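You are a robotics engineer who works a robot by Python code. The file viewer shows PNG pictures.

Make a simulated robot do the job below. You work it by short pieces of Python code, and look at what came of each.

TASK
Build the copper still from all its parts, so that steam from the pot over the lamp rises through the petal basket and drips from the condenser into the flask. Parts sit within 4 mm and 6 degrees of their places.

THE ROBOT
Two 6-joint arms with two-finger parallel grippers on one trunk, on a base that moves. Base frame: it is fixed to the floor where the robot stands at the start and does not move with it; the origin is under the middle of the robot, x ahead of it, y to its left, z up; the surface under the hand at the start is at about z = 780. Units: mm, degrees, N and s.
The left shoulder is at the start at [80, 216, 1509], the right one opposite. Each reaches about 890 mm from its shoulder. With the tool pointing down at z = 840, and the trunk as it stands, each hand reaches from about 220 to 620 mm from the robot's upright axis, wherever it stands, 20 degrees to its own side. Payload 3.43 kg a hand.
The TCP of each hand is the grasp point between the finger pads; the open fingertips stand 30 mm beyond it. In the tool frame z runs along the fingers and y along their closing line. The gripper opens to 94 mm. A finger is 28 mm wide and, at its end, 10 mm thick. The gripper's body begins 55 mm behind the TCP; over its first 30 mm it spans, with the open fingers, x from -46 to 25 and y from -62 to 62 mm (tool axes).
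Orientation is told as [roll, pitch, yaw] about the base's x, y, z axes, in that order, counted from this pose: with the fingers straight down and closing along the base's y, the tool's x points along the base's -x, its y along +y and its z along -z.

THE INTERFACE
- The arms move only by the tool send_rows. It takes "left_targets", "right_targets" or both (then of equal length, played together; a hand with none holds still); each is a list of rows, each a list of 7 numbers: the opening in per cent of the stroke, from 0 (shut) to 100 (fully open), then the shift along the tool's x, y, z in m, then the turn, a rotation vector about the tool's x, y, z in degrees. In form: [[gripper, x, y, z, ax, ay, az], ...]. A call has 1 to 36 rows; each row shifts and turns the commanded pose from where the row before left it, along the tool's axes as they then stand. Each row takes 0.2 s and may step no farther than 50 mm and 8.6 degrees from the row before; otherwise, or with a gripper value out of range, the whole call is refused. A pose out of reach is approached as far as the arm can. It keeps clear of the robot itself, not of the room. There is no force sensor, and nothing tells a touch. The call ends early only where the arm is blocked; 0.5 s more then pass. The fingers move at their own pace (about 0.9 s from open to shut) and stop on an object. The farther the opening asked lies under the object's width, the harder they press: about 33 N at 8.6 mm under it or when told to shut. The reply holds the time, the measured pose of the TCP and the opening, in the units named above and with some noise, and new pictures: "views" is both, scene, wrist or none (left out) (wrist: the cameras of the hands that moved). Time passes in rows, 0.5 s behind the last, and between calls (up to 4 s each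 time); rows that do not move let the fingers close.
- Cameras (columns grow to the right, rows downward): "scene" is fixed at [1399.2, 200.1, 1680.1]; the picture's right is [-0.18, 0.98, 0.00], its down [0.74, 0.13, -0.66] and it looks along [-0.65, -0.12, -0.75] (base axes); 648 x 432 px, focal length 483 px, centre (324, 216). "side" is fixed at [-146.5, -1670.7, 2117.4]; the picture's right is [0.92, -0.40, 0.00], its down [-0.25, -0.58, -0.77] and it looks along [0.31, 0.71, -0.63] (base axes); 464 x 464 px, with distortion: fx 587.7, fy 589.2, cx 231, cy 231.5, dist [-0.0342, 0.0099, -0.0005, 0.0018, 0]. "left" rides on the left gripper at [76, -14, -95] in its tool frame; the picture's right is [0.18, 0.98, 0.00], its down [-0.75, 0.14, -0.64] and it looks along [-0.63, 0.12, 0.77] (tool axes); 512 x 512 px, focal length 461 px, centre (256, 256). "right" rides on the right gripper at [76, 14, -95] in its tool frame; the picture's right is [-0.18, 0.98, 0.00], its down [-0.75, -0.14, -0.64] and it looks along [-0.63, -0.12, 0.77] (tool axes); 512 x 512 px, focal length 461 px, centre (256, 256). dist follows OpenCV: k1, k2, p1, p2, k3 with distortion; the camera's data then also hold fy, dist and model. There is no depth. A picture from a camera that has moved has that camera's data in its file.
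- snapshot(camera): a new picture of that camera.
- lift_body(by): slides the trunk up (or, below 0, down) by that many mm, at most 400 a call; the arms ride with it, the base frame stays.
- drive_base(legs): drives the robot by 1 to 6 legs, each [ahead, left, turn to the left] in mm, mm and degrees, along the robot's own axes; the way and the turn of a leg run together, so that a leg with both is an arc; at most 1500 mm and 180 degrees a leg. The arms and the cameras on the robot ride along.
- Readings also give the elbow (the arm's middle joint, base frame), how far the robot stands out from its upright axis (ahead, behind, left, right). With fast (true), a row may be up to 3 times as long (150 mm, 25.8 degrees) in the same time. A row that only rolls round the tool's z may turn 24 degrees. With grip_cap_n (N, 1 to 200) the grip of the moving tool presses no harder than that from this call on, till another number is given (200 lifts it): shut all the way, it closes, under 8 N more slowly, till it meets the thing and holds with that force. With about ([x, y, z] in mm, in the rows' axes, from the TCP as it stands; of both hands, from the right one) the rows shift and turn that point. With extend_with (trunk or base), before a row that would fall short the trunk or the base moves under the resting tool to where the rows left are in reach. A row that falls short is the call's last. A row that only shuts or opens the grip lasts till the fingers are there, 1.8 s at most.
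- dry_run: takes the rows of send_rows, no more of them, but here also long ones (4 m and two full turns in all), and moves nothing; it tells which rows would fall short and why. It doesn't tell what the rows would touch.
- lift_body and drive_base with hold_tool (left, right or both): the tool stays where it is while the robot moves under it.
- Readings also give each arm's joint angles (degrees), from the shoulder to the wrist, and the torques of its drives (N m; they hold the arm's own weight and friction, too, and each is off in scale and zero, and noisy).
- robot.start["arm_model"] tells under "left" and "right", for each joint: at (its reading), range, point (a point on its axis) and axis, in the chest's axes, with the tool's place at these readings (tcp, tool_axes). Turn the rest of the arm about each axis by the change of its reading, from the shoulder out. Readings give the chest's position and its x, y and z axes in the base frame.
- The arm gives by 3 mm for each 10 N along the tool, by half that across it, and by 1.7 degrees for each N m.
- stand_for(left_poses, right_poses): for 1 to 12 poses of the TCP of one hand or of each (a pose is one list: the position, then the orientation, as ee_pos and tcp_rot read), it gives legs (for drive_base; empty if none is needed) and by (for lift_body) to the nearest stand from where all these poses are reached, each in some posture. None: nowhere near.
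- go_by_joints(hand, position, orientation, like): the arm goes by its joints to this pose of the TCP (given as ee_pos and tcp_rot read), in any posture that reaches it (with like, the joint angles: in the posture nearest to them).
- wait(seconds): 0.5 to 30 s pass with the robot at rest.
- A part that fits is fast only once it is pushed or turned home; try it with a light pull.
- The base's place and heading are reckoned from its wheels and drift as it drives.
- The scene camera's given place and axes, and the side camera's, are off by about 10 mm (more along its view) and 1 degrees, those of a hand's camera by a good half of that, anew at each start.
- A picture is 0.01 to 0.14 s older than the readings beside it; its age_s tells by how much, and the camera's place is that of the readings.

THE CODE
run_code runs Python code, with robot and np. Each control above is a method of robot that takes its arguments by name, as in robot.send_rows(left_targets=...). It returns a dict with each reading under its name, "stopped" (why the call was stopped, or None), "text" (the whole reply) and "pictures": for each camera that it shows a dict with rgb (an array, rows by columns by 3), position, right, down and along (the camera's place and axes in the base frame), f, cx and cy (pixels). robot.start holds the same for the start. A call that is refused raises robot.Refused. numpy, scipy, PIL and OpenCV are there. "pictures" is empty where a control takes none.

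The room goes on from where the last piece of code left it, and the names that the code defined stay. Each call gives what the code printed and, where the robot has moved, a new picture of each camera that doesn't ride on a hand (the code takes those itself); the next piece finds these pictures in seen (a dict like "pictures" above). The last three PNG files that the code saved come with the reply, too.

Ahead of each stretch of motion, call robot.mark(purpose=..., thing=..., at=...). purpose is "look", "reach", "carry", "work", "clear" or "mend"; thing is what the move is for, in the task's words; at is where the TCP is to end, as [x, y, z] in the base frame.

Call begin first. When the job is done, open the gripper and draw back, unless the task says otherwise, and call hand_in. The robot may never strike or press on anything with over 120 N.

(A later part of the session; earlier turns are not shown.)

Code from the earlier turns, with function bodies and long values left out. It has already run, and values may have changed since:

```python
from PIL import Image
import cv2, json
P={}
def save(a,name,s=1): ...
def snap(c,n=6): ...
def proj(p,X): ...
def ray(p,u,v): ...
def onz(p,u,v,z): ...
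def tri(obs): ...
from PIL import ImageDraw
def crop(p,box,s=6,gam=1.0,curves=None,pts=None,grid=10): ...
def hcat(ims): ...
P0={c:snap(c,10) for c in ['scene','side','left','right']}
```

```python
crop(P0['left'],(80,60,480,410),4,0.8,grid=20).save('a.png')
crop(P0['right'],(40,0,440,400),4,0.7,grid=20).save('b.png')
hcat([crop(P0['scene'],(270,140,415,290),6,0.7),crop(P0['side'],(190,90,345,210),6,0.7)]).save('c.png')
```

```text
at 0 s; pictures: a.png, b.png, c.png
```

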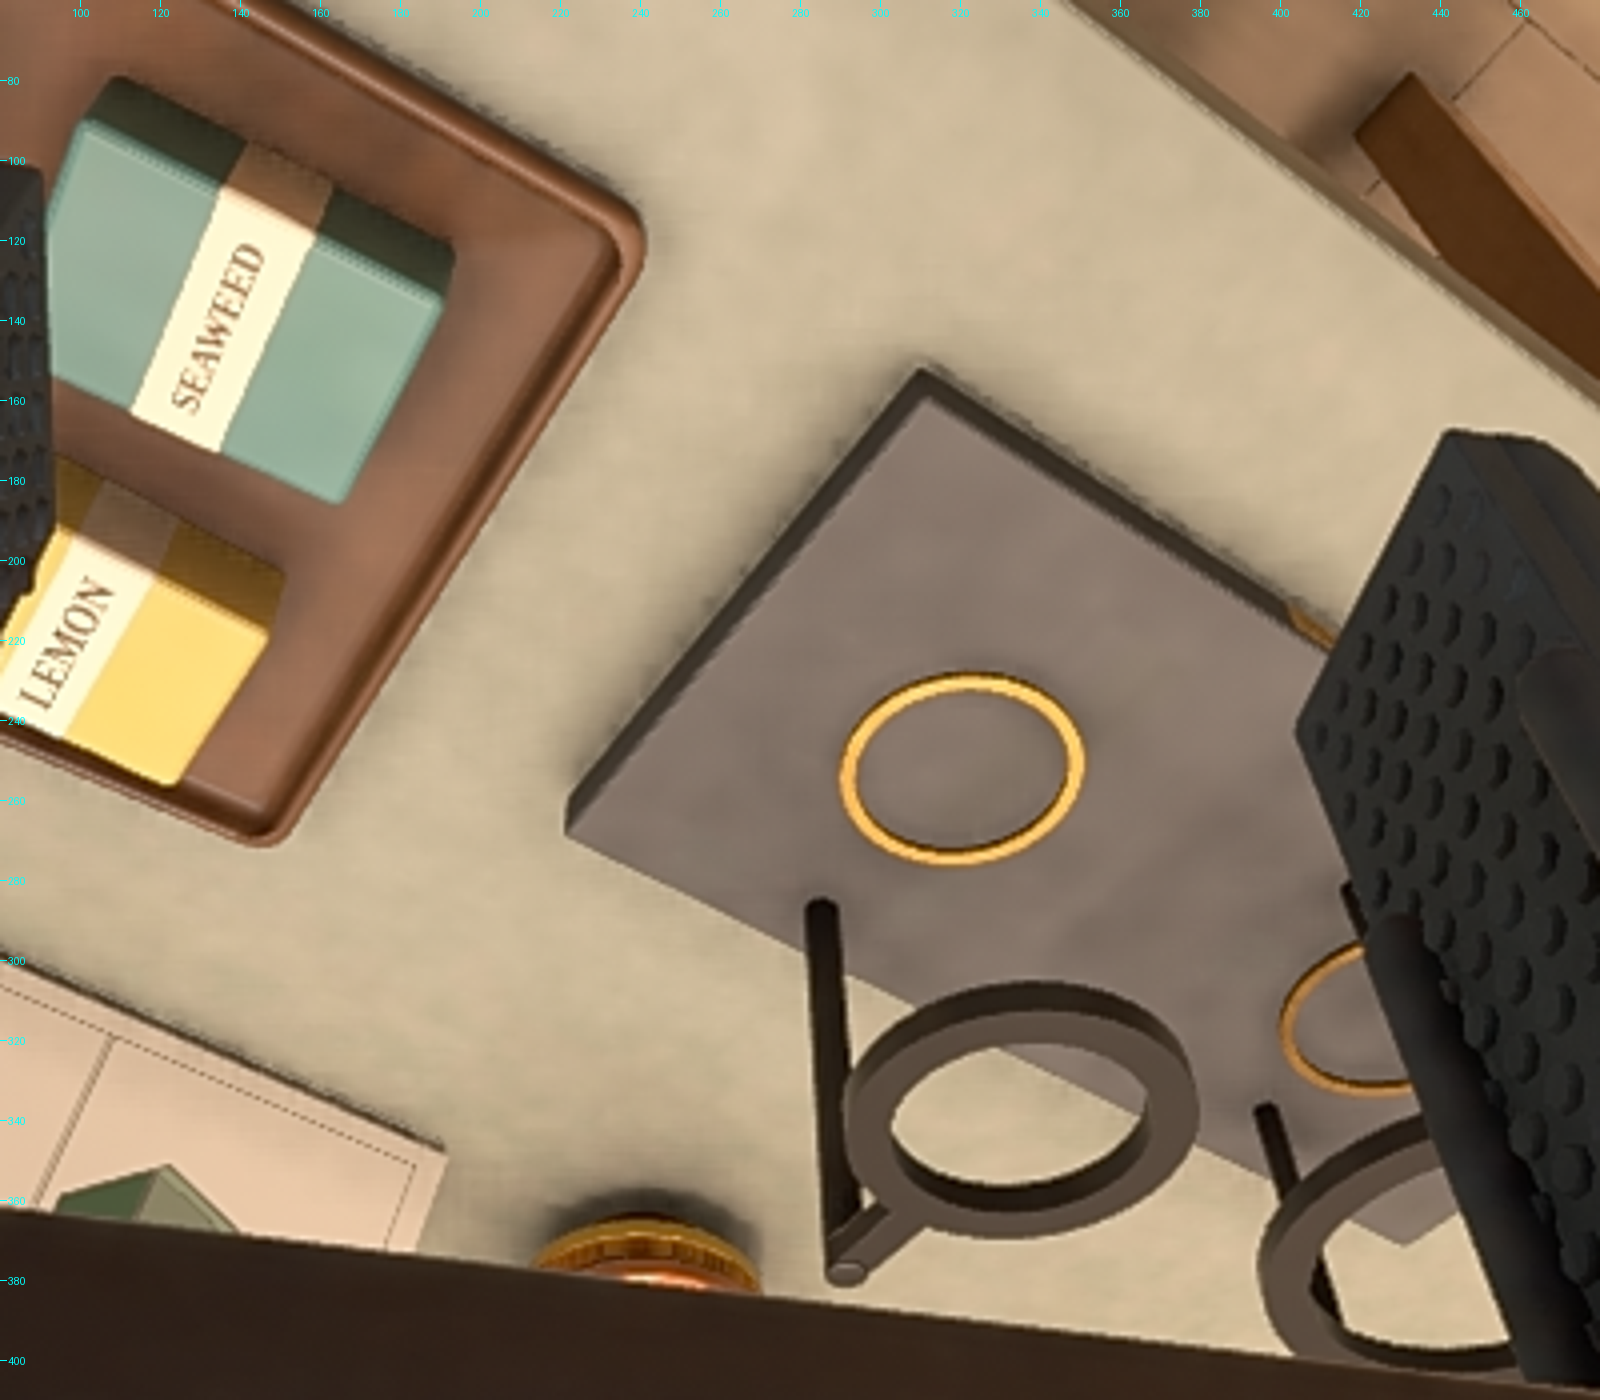

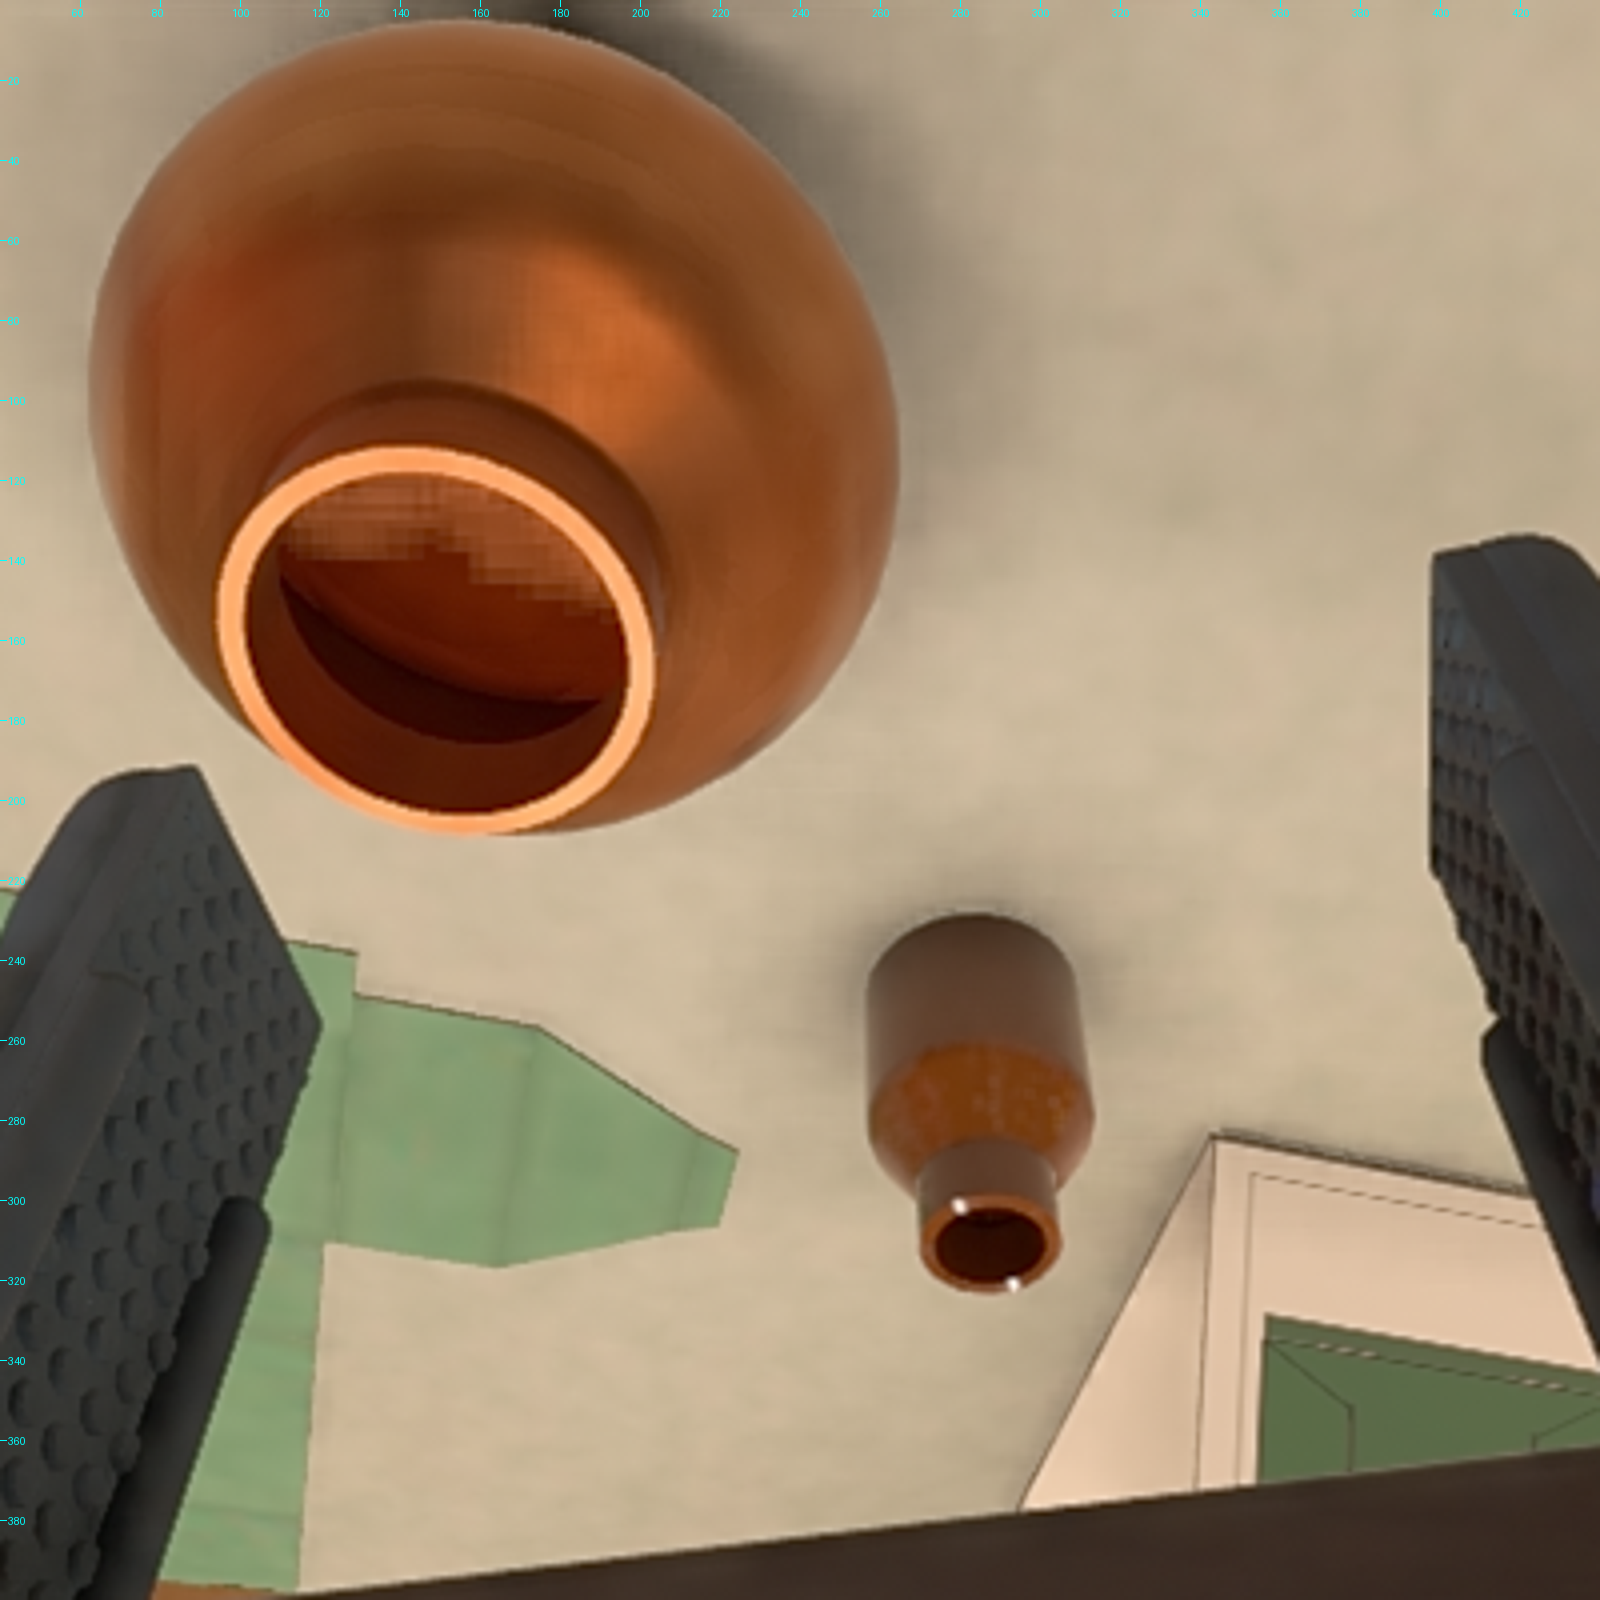

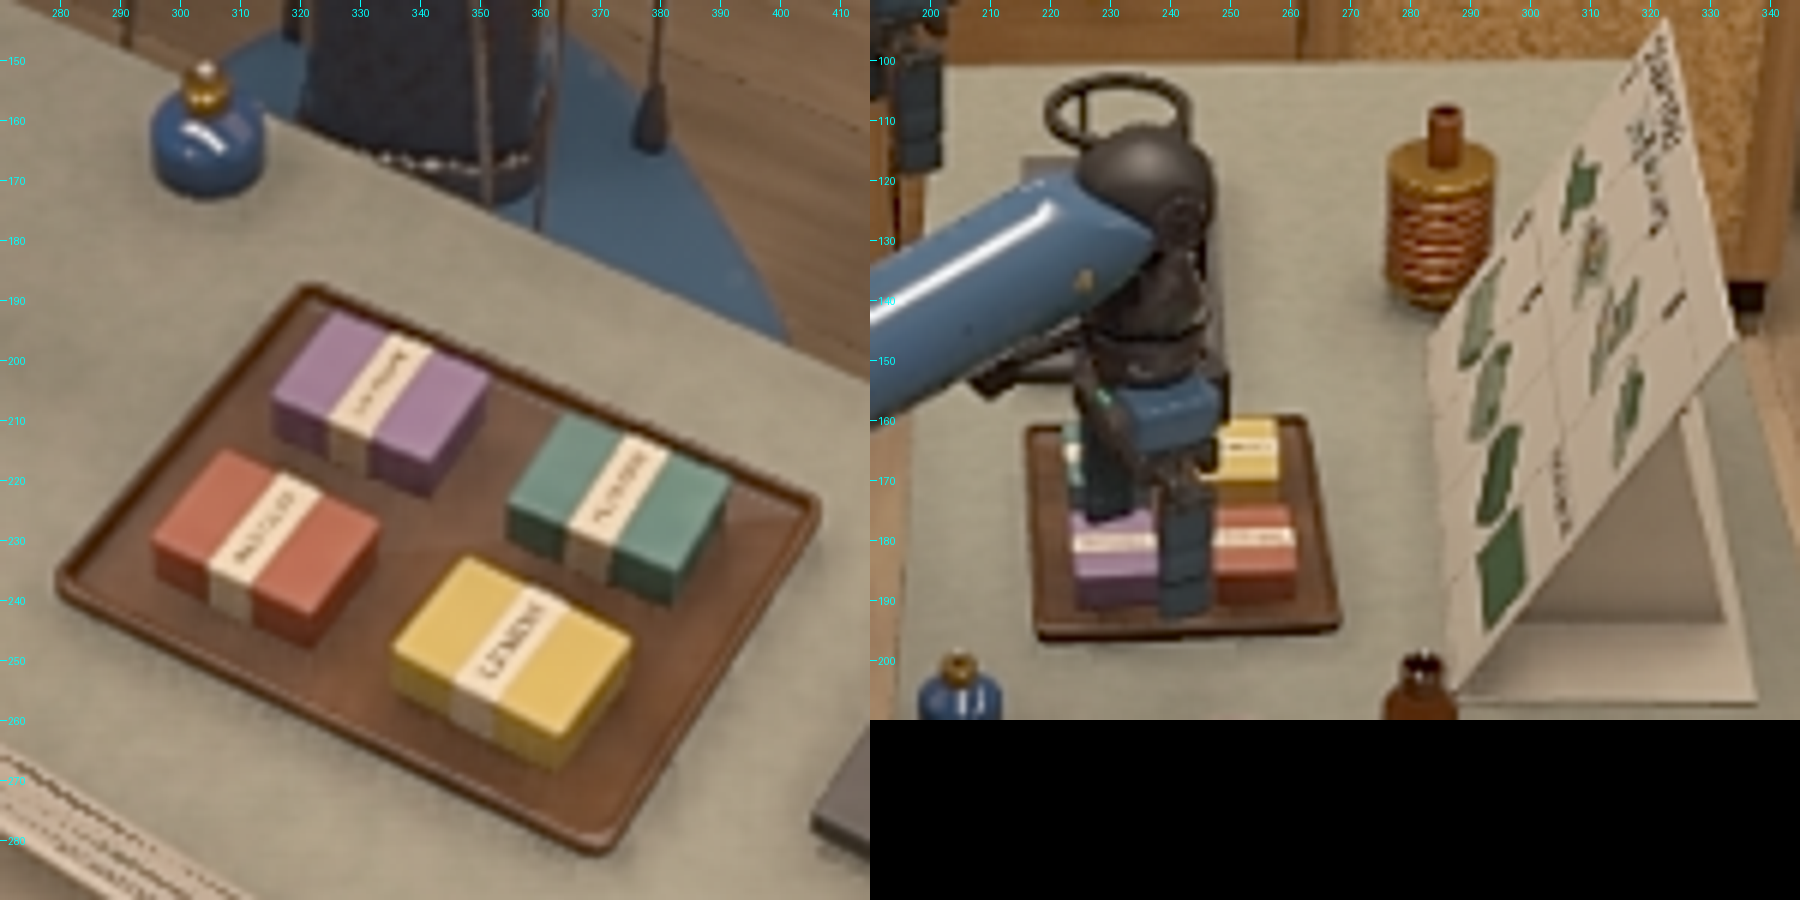

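```python
from scipy.spatial.transform import Rotation as Rot
from scipy.optimize import least_squares
np.set_printoptions(precision=1,suppress=True,linewidth=160)
def cc(box0,s,X,Y): return (box0[0]+X/s,box0[1]+Y/s)
A_=lambda X,Y:('scene0',)+cc((50,60),8,X,Y)
B_=lambda X,Y:('scene0',)+cc((395,205),8,X,Y)
C_=lambda X,Y:('side0',)+cc((185,185),7,X,Y)
L_=lambda X,Y:('left0',)+cc((80,60),4,X,Y)
R_=lambda X,Y:('right0',)+cc((40,0),4,X,Y)
D_=lambda X,Y:('scene0',)+cc((270,140),6,X,Y)
E_=lambda X,Y:('side0',)+cc((190,90),6,X-870,Y)
OBS={
'pot':[A_(1327,738),C_(459,210),R_(436,640)],
'col':[A_(927,243),C_(164,695)],
'dome':[A_(679,366),C_(447,626)],
'knob':[A_(1052,567),C_(406,440)],
'basket':[A_(1079,660),C_(405,508)],
'flask':[A_(1350,1157),C_(680,113),R_(990,1244)],
'lamp':[D_(206,70),C_(139,103)],
'bandL':[A_(272,422),C_(547,1184)],
'bandM':[A_(308,163),C_(237,1432)],
'bandS':[A_(152,193),C_(380,1528)],
'net1':[A_(1028,1184),C_(729,394),R_(357,953)],
'net2':[A_(652,958),C_(751,636)],
'net3':[A_(1152,1392),R_(738,1152)],
'net4':[A_(1100,1446),R_(719,1226)],
'net5':[A_(900,1430),R_(500,1268)],
'net6':[A_(797,1369),R_(325,1243)],
'cond':[B_(348,997),E_(1446,111)],
'pl1':[B_(314,215),L_(930,400)],
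'pl2':[B_(82,564),L_(566,833)],
'pl3':[B_(1190,1132),L_(1403,1246)],
'pl4':[B_(1366,701),E_(1022,157)],
'mF':[B_(430,483),L_(962,769)],
'ringS':[B_(512,233),L_(1021,1124)],
'post':[B_(424,381),L_(847,1272)],
'ringB':[B_(1070,577),E_(1118,106)],
'sw1':[D_(733,481),L_(443,303)],
'sw2':[D_(673,573),L_(340,506)],
'sw3':[D_(565,413),L_(85,120)],
'le1':[D_(634,641),L_(268,636)],
'le2':[D_(559,737),L_(174,788),E_(1277,419)],
'red1':[D_(153,536),E_(1296,565)],
'pur1':[D_(272,399),E_(1156,572)],
}
VIEWS={k+'0':dict(P0[k],cam=k) for k in P0}
def corr(p,e):
    # e: 3 shift (camera axes, mm), 3 rot (camera axes, deg)
    M=np.stack([p['right'],p['down'],p['along']],1)
    U,_,Vt=np.linalg.svd(M);M=U@Vt
    q=dict(p);q['position']=p['position']+M@e[:3]
    M2=M@Rot.from_rotvec(np.radians(e[3:6])).as_matrix()
    q['right'],q['down'],q['along']=M2.T
    return q
CAMS=['scene','side','left','right']
SIG={'scene':[10,10,15,1,1,1],'side':[10,10,15,1,1,1],'left':[4,4,5,.6,.6,.6],'right':[4,4,5,.6,.6,.6]}
names=list(OBS)
X0=np.array([tri([(VIEWS[v],u,w) for v,u,w in OBS[n]])[0] for n in names])
def res(x):
    E={c:x[6*i:6*i+6] for i,c in enumerate(CAMS)}
    V={k:corr(p,E[p['cam']]) for k,p in VIEWS.items()}
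    X=x[25:].reshape(-1,3);r=[]
    for n,Xn in zip(names,X):
        for v,u,w in OBS[n]: r+=list((proj(V[v],Xn)[0]-[u,w])/0.5)
        if n.startswith('net'): r.append((Xn[2]-x[24]-0.5)/0.5)
    for c in CAMS: r+=list(E[c]/SIG[c])
    r.append((x[24]-780)/5)
    I=names.index
    for a,b in [('pl1','pl2'),('pl1','pl3'),('pl1','pl4'),('sw1','le2'),('sw1','red1'),('sw1','pur1')]: r.append((X[I(a),2]-X[I(b),2])/0.7)
    return np.array(r)
s=least_squares(res,np.r_[np.zeros(24),780,X0.ravel()],loss='soft_l1')
E={c:s.x[6*i:6*i+6] for i,c in enumerate(CAMS)}
V={k:corr(p,E[p['cam']]) for k,p in VIEWS.items()}
print(E,s.x[24])
PT=dict(zip(names,s.x[25:].reshape(-1,3)))
for n in names: print(n,PT[n],[np.round(proj(V[v],PT[n])[0]-[u,w],1) for v,u,w in OBS[n]])
```

```text
{'scene': array([ -1.6,  -3.5, -11.3,  -0.2,   0.2,  -0.2]), 'side': array([ 3.7,  3.4,  0.3,  0.2, -0.1,  0.3]), 'left': array([-0.3,  0.7,  7.6,  0.2, -0.3, -0.3]), 'right': array([ 0.1, -3.3, -2.2,  0.4, -0. , -0.2])} 783.5703164121046
pot [ 547.8 -229.1  882.5] [array([-0.,  0.]), array([ 0. , -0.1]), array([-0., -0.])]
col [ 295.7 -470.   865.7] [array([ 0.1, -0.1]), array([0.1, 0.1])]
dome [ 414.4 -504.3  891.2] [array([ 0.1, -0. ]), array([0.1, 0. ])]
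knob [ 462.1 -357.2  864. ] [array([ 0.1, -0.1]), array([0.2, 0.1])]
basket [ 461.3 -357.5  822.6] [array([ 0., -0.]), array([0., 0.])]
flask [ 698.4 -174.9  860.3] [array([-0.1,  0. ]), array([-0.1, -0.1]), array([ 0., -0.])]
lamp [456.3 -23.4 838.2] [array([-0.3,  0.3]), array([-0.5, -0.3])]
bandL [ 357.4 -725.   794.6] [array([-0.2,  0.2]), array([-0.3, -0.1])]
bandM [ 197.6 -790.2  799. ] [array([ 0.8, -0.5]), array([0.8, 0.2])]
bandS [ 228.7 -846.9  795.5] [array([-0.4,  0.2]), array([-0.4, -0.1])]
net1 [ 663.  -305.2  784. ] [array([ 0., -0.]), array([-0.1, -0. ]), array([-0.,  0.])]
net2 [ 590.2 -465.7  784.1] [array([0.1, 0.1]), array([0. , 0.1])]
net3 [ 736.1 -236.9  784. ] [array([ 0.1, -0.1]), array([-0.,  0.])]
net4 [ 759.4 -246.9  784.1] [array([-0.9, -0. ]), array([ 0.2, -0.1])]
net5 [ 764.4 -305.1  784.1] [array([0.2, 0.1]), array([-0.1,  0. ])]
net6 [ 747.8 -345.2  784.1] [array([0.1, 0.1]), array([-0.,  0.])]
cond [971.4 325.3 933.1] [array([ 0., -0.]), array([0., 0.])]
pl1 [639.9 330.6 802.8] [array([0.1, 0.1]), array([-0., -0.])]
pl2 [776.4 271.6 802.6] [array([ 0.1, -0.2]), array([-0.1,  0.1])]
pl3 [896.3 553.3 802.9] [array([ 0.1, -0. ]), array([-0.1, -0.1])]
pl4 [758.7 613.9 802.9] [array([-0.1,  0.1]), array([-0.2, -0.1])]
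mF [734.3 364.2 805.7] [array([-0.3,  0. ]), array([0.1, 0. ])]
ringS [734.4 364.5 917.1] [array([ 0.3, -0. ]), array([-0.1, -0. ])]
post [787.9 341.9 917.9] [array([-0.1,  0. ]), array([0., 0.])]
ringB [795.7 507.1 887.7] [array([ 0.1, -0.1]), array([0.2, 0.2])]
sw1 [631.6 227.6 815. ] [array([-0.3, -0.2]), array([0.1, 0. ])]
sw2 [682.8 210.2 814.2] [array([0.3, 0.1]), array([-0.1, -0. ])]
sw3 [608.  158.5 814.8] [array([0.3, 0.1]), array([-0.1, -0. ])]
le1 [719.4 196.6 815.2] [array([-0.7, -0.1]), array([0.2, 0. ])]
le2 [769.2 175.7 815. ] [array([-0.1,  0.1]), array([ 0., -0.]), array([-0.1, -0.2])]
red1 [702.8   7.5 815.3] [array([0.1, 0.2]), array([-0.1,  0.5])]
pur1 [621.1  39.3 814.9] [array([ 0.1, -0.3]), array([0.6, 0. ])]
at 0 s; pictures: none, as the robot has not moved
```

```python
TH=np.radians(-22.8)
av=np.array([np.cos(TH),np.sin(TH),0]);lv=np.array([-np.sin(TH),np.cos(TH),0]);zv=np.array([0,0,1.])
RT=np.stack([av,lv,zv],1)
toT=lambda X:np.asarray(X)@RT
frT=lambda X:np.asarray(X,float)@RT.T
for n in names: print(n,toT(PT[n]))
S,D=V['scene0'],V['side0']
print('table front',[toT(onz(S,u,v,783.5)) for u,v in [(44,38.5),(250,133),(415,204),(640,303)]])
print('table back',[toT(onz(S,u,v,783.5)) for u,v in [(0,218),(320,430)]], 'left end',toT(onz(D,210,100.5,783.5)))
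print('other table leg',toT(onz(S,483,211,0)),toT(onz(S,588,256,0)),'corner',toT(onz(S,522,60,780)))
print('own table leg',toT(onz(V['left0'],425,86,0)))
print('card top near',[toT(x) for x in tri([(S,161.5,209),(D,334,147)])[:1]],'top far',toT(tri([(S,360,332),(D,322.5,93)])[0]))
print('card bottom near',toT(onz(V['right0'],343.5,283.5,784)),toT(onz(D,287,206,784)),'far',toT(onz(V['left0'],191,347,784)))
print('tray',[toT(onz(S,u,v,795)) for u,v in [(321,186),(408,224),(371,283),(278,237)]])
print('legs',[toT(onz(S,*cc((395,205),8,X,Y),803)) for X,Y in [(340,632),(903,890),(843,603)]])
def circ(c,r,z=None,n=72,ax=None):
    t=np.linspace(0,2*np.pi,n+1);c=np.array(c,float)
    if z is not None:c=np.array([c[0],c[1],z])
    if ax is None: u,v=np.array([1.,0,0]),np.array([0,1.,0])
    else:
        ax=np.asarray(ax,float);ax=ax/np.linalg.norm(ax);u=np.cross(ax,[0.3,0.9,0.1]);u/=np.linalg.norm(u);v=np.cross(ax,u)
    return c+r*(np.outer(np.cos(t),u)+np.outer(np.sin(t),v))
def rad(p,c,pts):
    return [round(float(np.linalg.norm((onz(p,u,v,c[2])-c)[:2])),1) for _,u,v in pts]
R0,L0=V['right0'],V['left0']
print('pot outer',rad(R0,PT['pot'],[R_(217,610),R_(410,446),R_(655,665),R_(465,835)]),'inner',rad(R0,PT['pot'],[R_(245,612),R_(410,472),R_(628,665),R_(465,813)]))
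print('ringS outer',rad(L0,PT['ringS'],[L_(845,1130),L_(1198,1118),L_(1030,1010),L_(1010,1238)]),'inner',rad(L0,PT['ringS'],[L_(888,1130),L_(1150,1110),L_(1030,1042),L_(1005,1212)]))
print('mF outer',rad(L0,PT['mF'],[L_(839,778),L_(1085,762),L_(975,673),L_(950,867)]),'inner',rad(L0,PT['mF'],[L_(855,778),L_(1067,762),L_(975,688),L_(950,850)]))
print('ringB outer',rad(S,PT['ringB'],[B_(838,530),B_(1302,620),B_(1020,392),B_(1125,760)]),'inner',rad(S,PT['ringB'],[B_(885,540),B_(1255,610),B_(1025,425),B_(1115,722)]))
mL=onz(S,*B_(973,745)[1:],805.7);print(toT(mL),rad(S,mL,[B_(840,715),B_(1104,780),B_(950,633),B_(1000,857)]))
```

```text
pot [593.8   1.1 882.5]
col [ 454.8 -318.7  865.7]
dome [ 577.4 -304.3  891.2]
knob [ 564.4 -150.2  864. ]
basket [ 563.8 -150.8  822.6]
flask [711.6 109.4 860.3]
lamp [429.7 155.2 838.2]
bandL [ 610.4 -529.8  794.6]
bandM [ 488.4 -651.9  799. ]
bandS [ 539.  -692.1  795.5]
net1 [729.5 -24.5 784. ]
net2 [ 724.6 -200.6  784.1]
net3 [770.4  66.8 784. ]
net4 [795.8  66.6 784.1]
net5 [822.9  14.9 784.1]
net6 [823.1 -28.5 784.1]
cond [769.4 676.3 933.1]
pl1 [461.8 552.7 802.8]
pl2 [610.5 551.2 802.6]
pl3 [611.9 857.4 802.9]
pl4 [461.5 859.9 802.9]
mF [535.8 620.3 805.7]
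ringS [535.8 620.7 917.1]
post [593.8 620.5 917.9]
ringB [537.  775.9 887.7]
sw1 [494.  454.6 815. ]
sw2 [548.  458.3 814.2]
sw3 [499.  381.7 814.8]
le1 [587.  460.  815.2]
le2 [641.  460.1 815. ]
red1 [645.  279.3 815.3]
pur1 [557.3 276.9 814.9]
table front [array([  390.3, -1030.8,   783.5]), array([398. , -61.4, 783.5]), array([387.6, 468.7, 783.5]), array([ 383. , 1004.5,  783.5])]
table back [array([ 996.5, -369.5,  783.5]), array([981.8, 570.6, 783.5])] left end [ 433.5 1057.2  783.5]
other table leg [-464.5  532.     0. ] [-465. 1010.   -0.] corner [-443.2  477.3  780. ]
own table leg [442.3 980.9   0. ]
card top near [array([ 888.7,  169.6, 1046.4])] top far [ 903.4  589.3 1046.2]
card bottom near [740.5 175.7 784. ] [739.6 181.5 784. ] far [759.9 594.2 784. ]
tray [array([475.3, 239. , 795. ]), array([467.3, 487.1, 795. ]), array([665.1, 495.7, 795. ]), array([673.5, 247.5, 795. ])]
legs [array([592.7, 620.1, 803. ]), array([585.5, 775. , 803. ]), array([508.3, 731.4, 803. ])]
pot outer [28.5, 26.5, 29.1, 30.9] inner [24.9, 23.2, 25.5, 27.2]
ringS outer [34.9, 35.0, 32.9, 37.2] inner [26.4, 25.4, 24.0, 28.3]
mF outer [30.3, 29.8, 29.2, 32.5] inner [26.4, 25.4, 24.8, 26.6]
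ringB outer [56.4, 55.2, 57.2, 52.8] inner [44.9, 44.1, 46.6, 42.2]
[535.  775.8 805.7] [34.4, 33.5, 35.3, 33.7]
at 0 s; pictures: none, as the robot has not moved
```

```python
ZT=783.5
def prof(c,rz,z0=ZT): return [circ(c,r,z0+h) for r,h in rz]
PROF={'lamp':[(25,2),(25.5,18),(22,29),(9,37),(9,48),(3,55)],
'flask':[(21.5,1),(21.5,47),(12,61),(12,77)],
'pot':[(36,0),(60,30),(62,45),(55,65),(29,84),(29,99)],
'col':[(24,0),(24,12),(29,12),(29,82)],
'dome':[(24,0),(24,12),(47,42),(42,60),(11,88),(11,107)],
'basket':[(22,0),(22,39),(7,80)],
'cond':[(25,0),(25,12),(39,12),(39,112),(12,112),(12,150)]}
def around(p,c,h,w,s,gam=.7,curves=None,grid=10):
    u,v=proj(p,[c[0],c[1],h])[0]
    return crop(p,(int(u-w),int(v-w),int(u+w),int(v+w)),s,gam,curves=curves,grid=grid)
def vcat(ims):
    W=max(i.width for i in ims);H=sum(i.height for i in ims)
    o=Image.new('RGB',(W,H));y=0
    for i in ims:o.paste(i,(0,y));y+=i.height
    return o
def show(ns,w,s,fn):
    rows=[]
    for n in ns:
        h=ZT+PROF[n][-1][1]/2
        rows.append(hcat([around(p,PT[n],h,w,s,curves=cv) for p in (S,D) for cv in (None,prof(PT[n],PROF[n]))]))
    vcat(rows).save(fn)
show(['lamp','flask','basket','col'],20,10,'a.png')
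show(['pot','dome','cond'],34,6.5,'b.png')
crop(R0,(50,0,330,330),4.5,.7,curves=prof(PT['pot'],PROF['pot'])+prof(PT['flask'],PROF['flask'])).save('c.png')
```

```text
at 0 s; pictures: a.png, b.png, c.png
```

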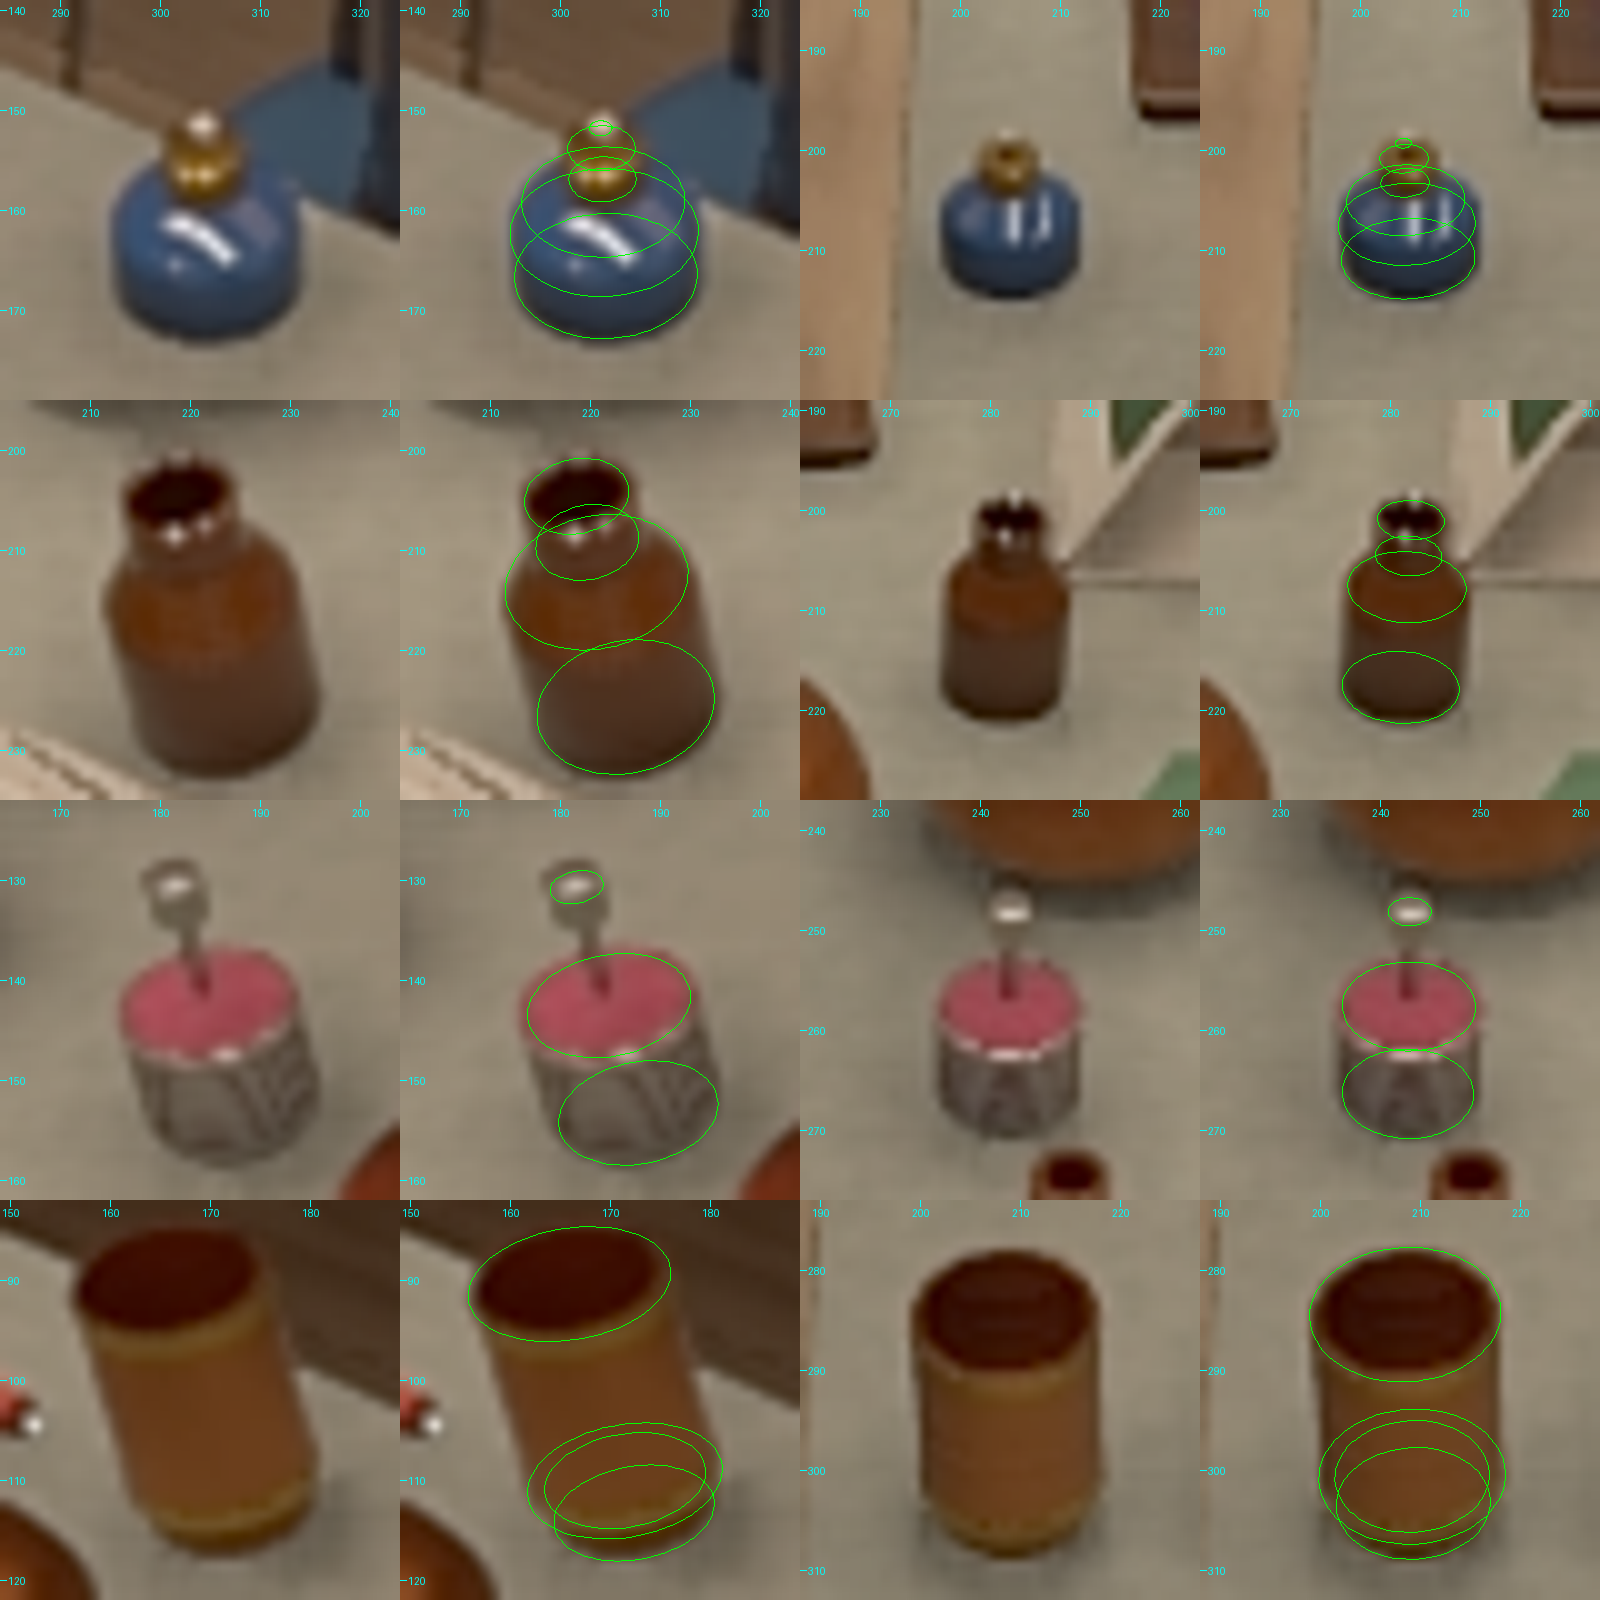

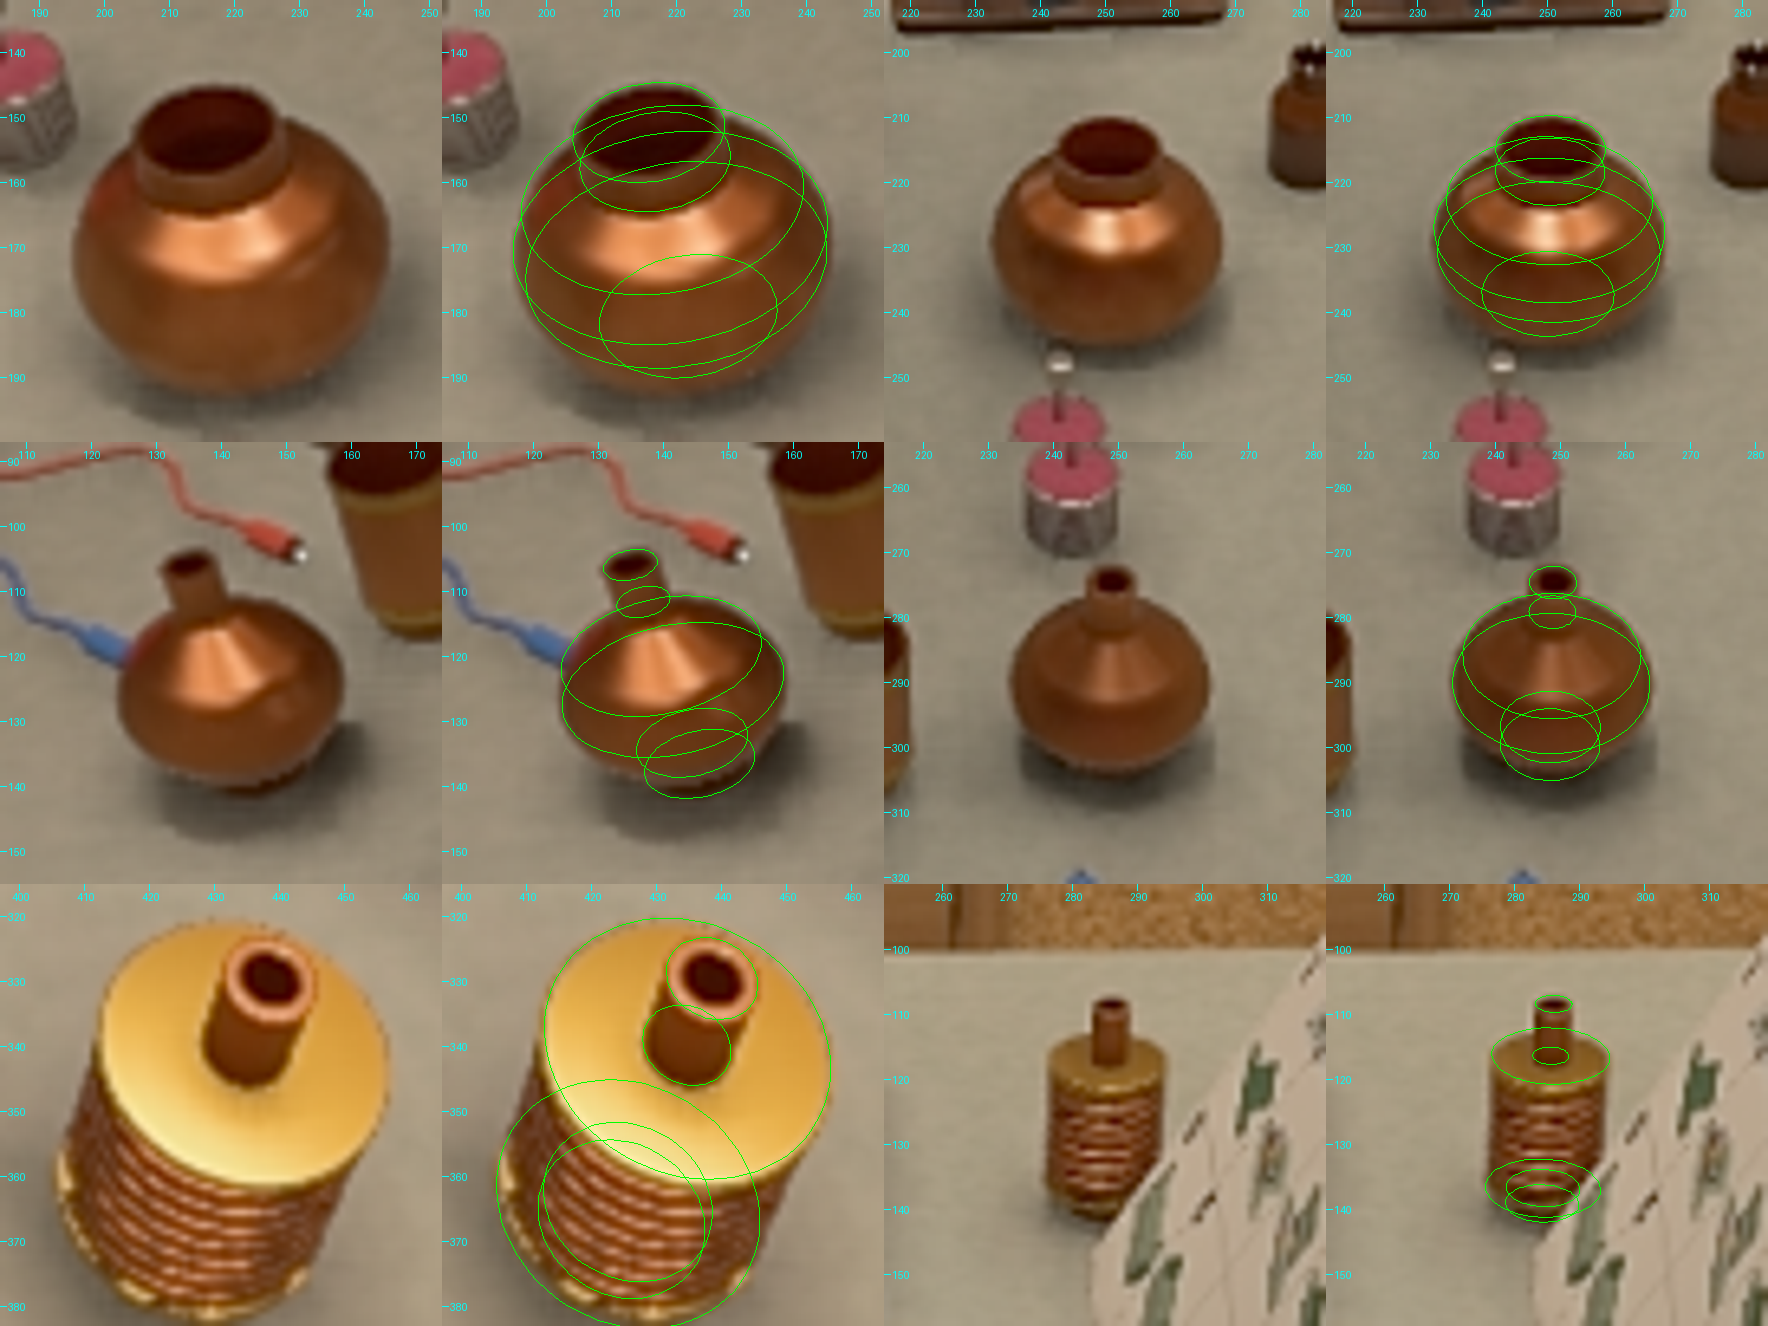

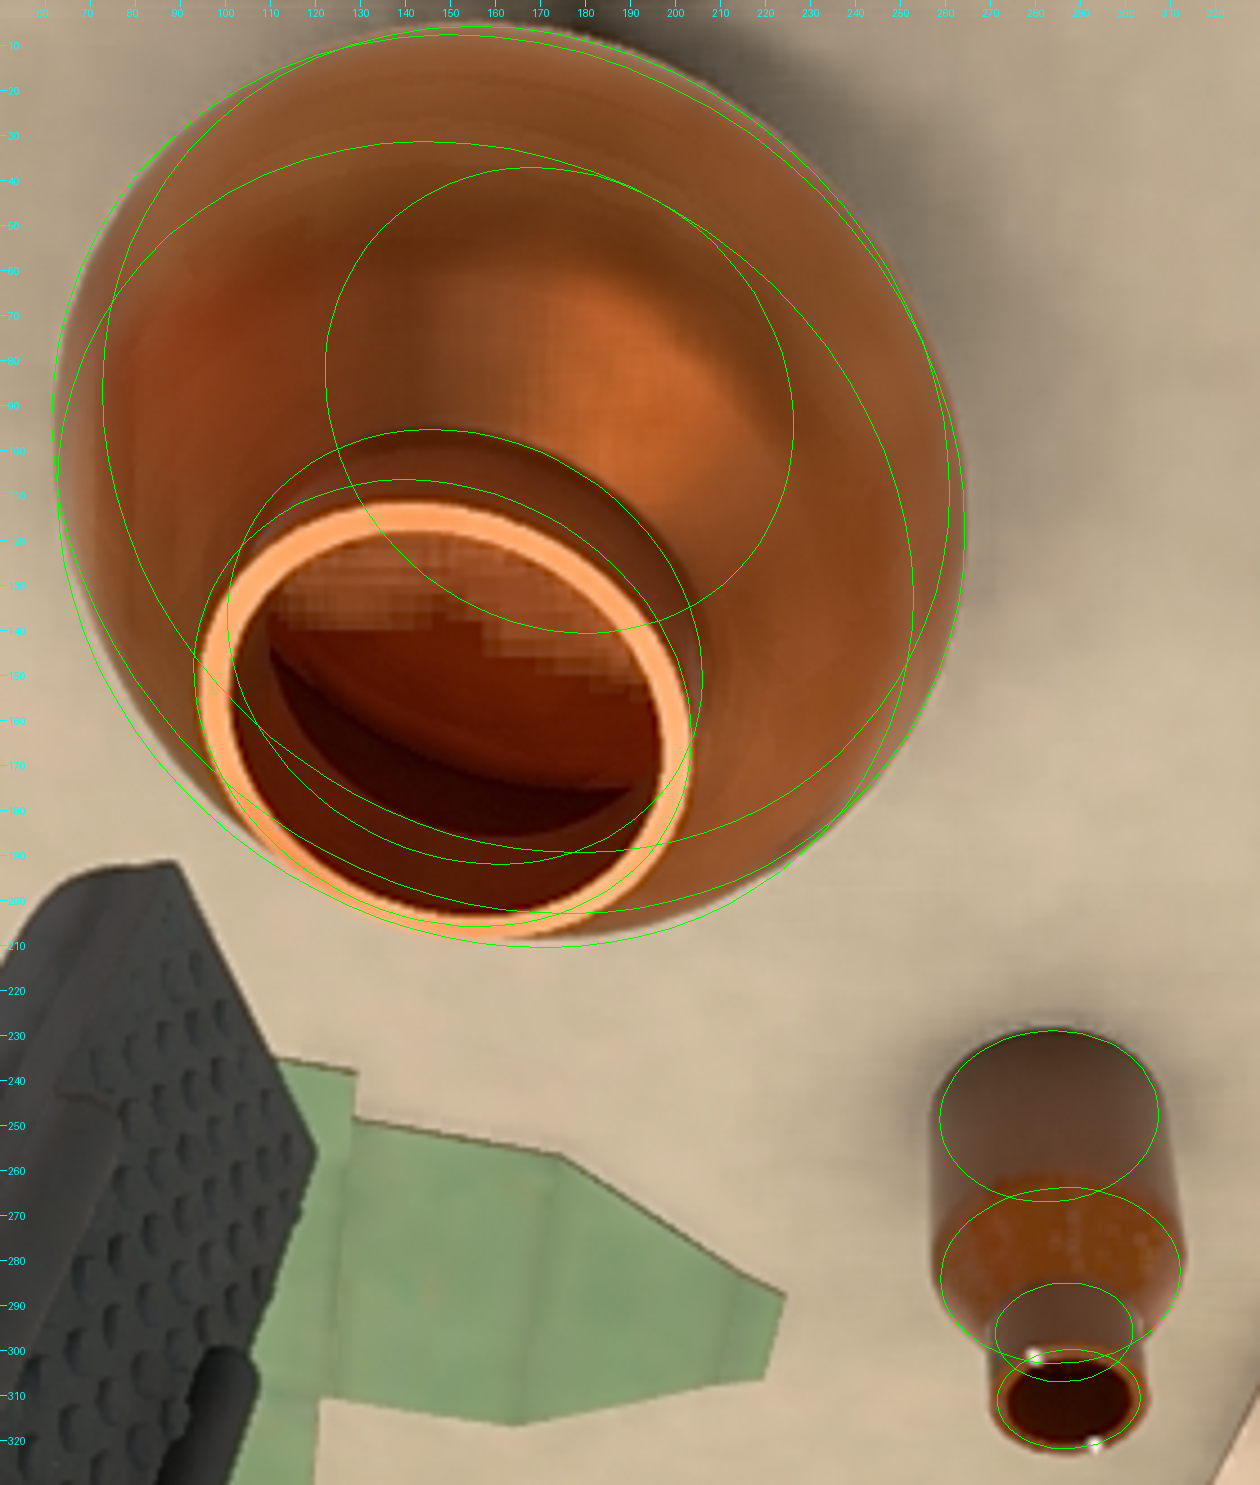

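```python
RB=np.diag([-1.,1,-1])
def Rtool(rpy): return Rot.from_euler('xyz',rpy,degrees=True).as_matrix()@RB
def rpy_of(R): return Rot.from_matrix(R@RB.T).as_euler('xyz',degrees=True)
r=robot.snapshot(camera='left');print(r['text']);print(r.keys())
st=robot.start
for h in ['left','right']:
    p=P0[h];Rt=Rtool(st[h+'_tcp_rot']);t=np.array(st[h+'_ee_pos'])
    print(h,Rt.T@(p['position']-t),np.round(Rt.T@p['right'],3).tolist(),np.round(Rt.T@p['down'],3).tolist(),np.round(Rt.T@p['along'],3).tolist())
ims=[]
for h in ['left','right']:
    p=P0[h];Rt=Rtool(st[h+'_tcp_rot']);t=np.array(st[h+'_ee_pos'])
    cv=[np.array([[14,s*47,-30],[14,s*47,30],[-14,s*47,30],[-14,s*47,-30]])@Rt.T+t for s in (1,-1)]
    crop(p,(0,70,512,430),3.4,0.45,curves=cv,grid=20).save(h+'.png')
```

```text
taken
dict_keys(['stopped', 'text', 'taken', 'pictures'])
left [ 76.2 -16.  -95.5] [0.186, 0.983, -0.0] [-0.753, 0.142, -0.642] [-0.631, 0.119, 0.767]
right [ 74.8  14.8 -98.2] [-0.185, 0.983, -0.001] [-0.755, -0.142, -0.64] [-0.629, -0.118, 0.768]
at 0 s; pictures: left.png, right.png
```

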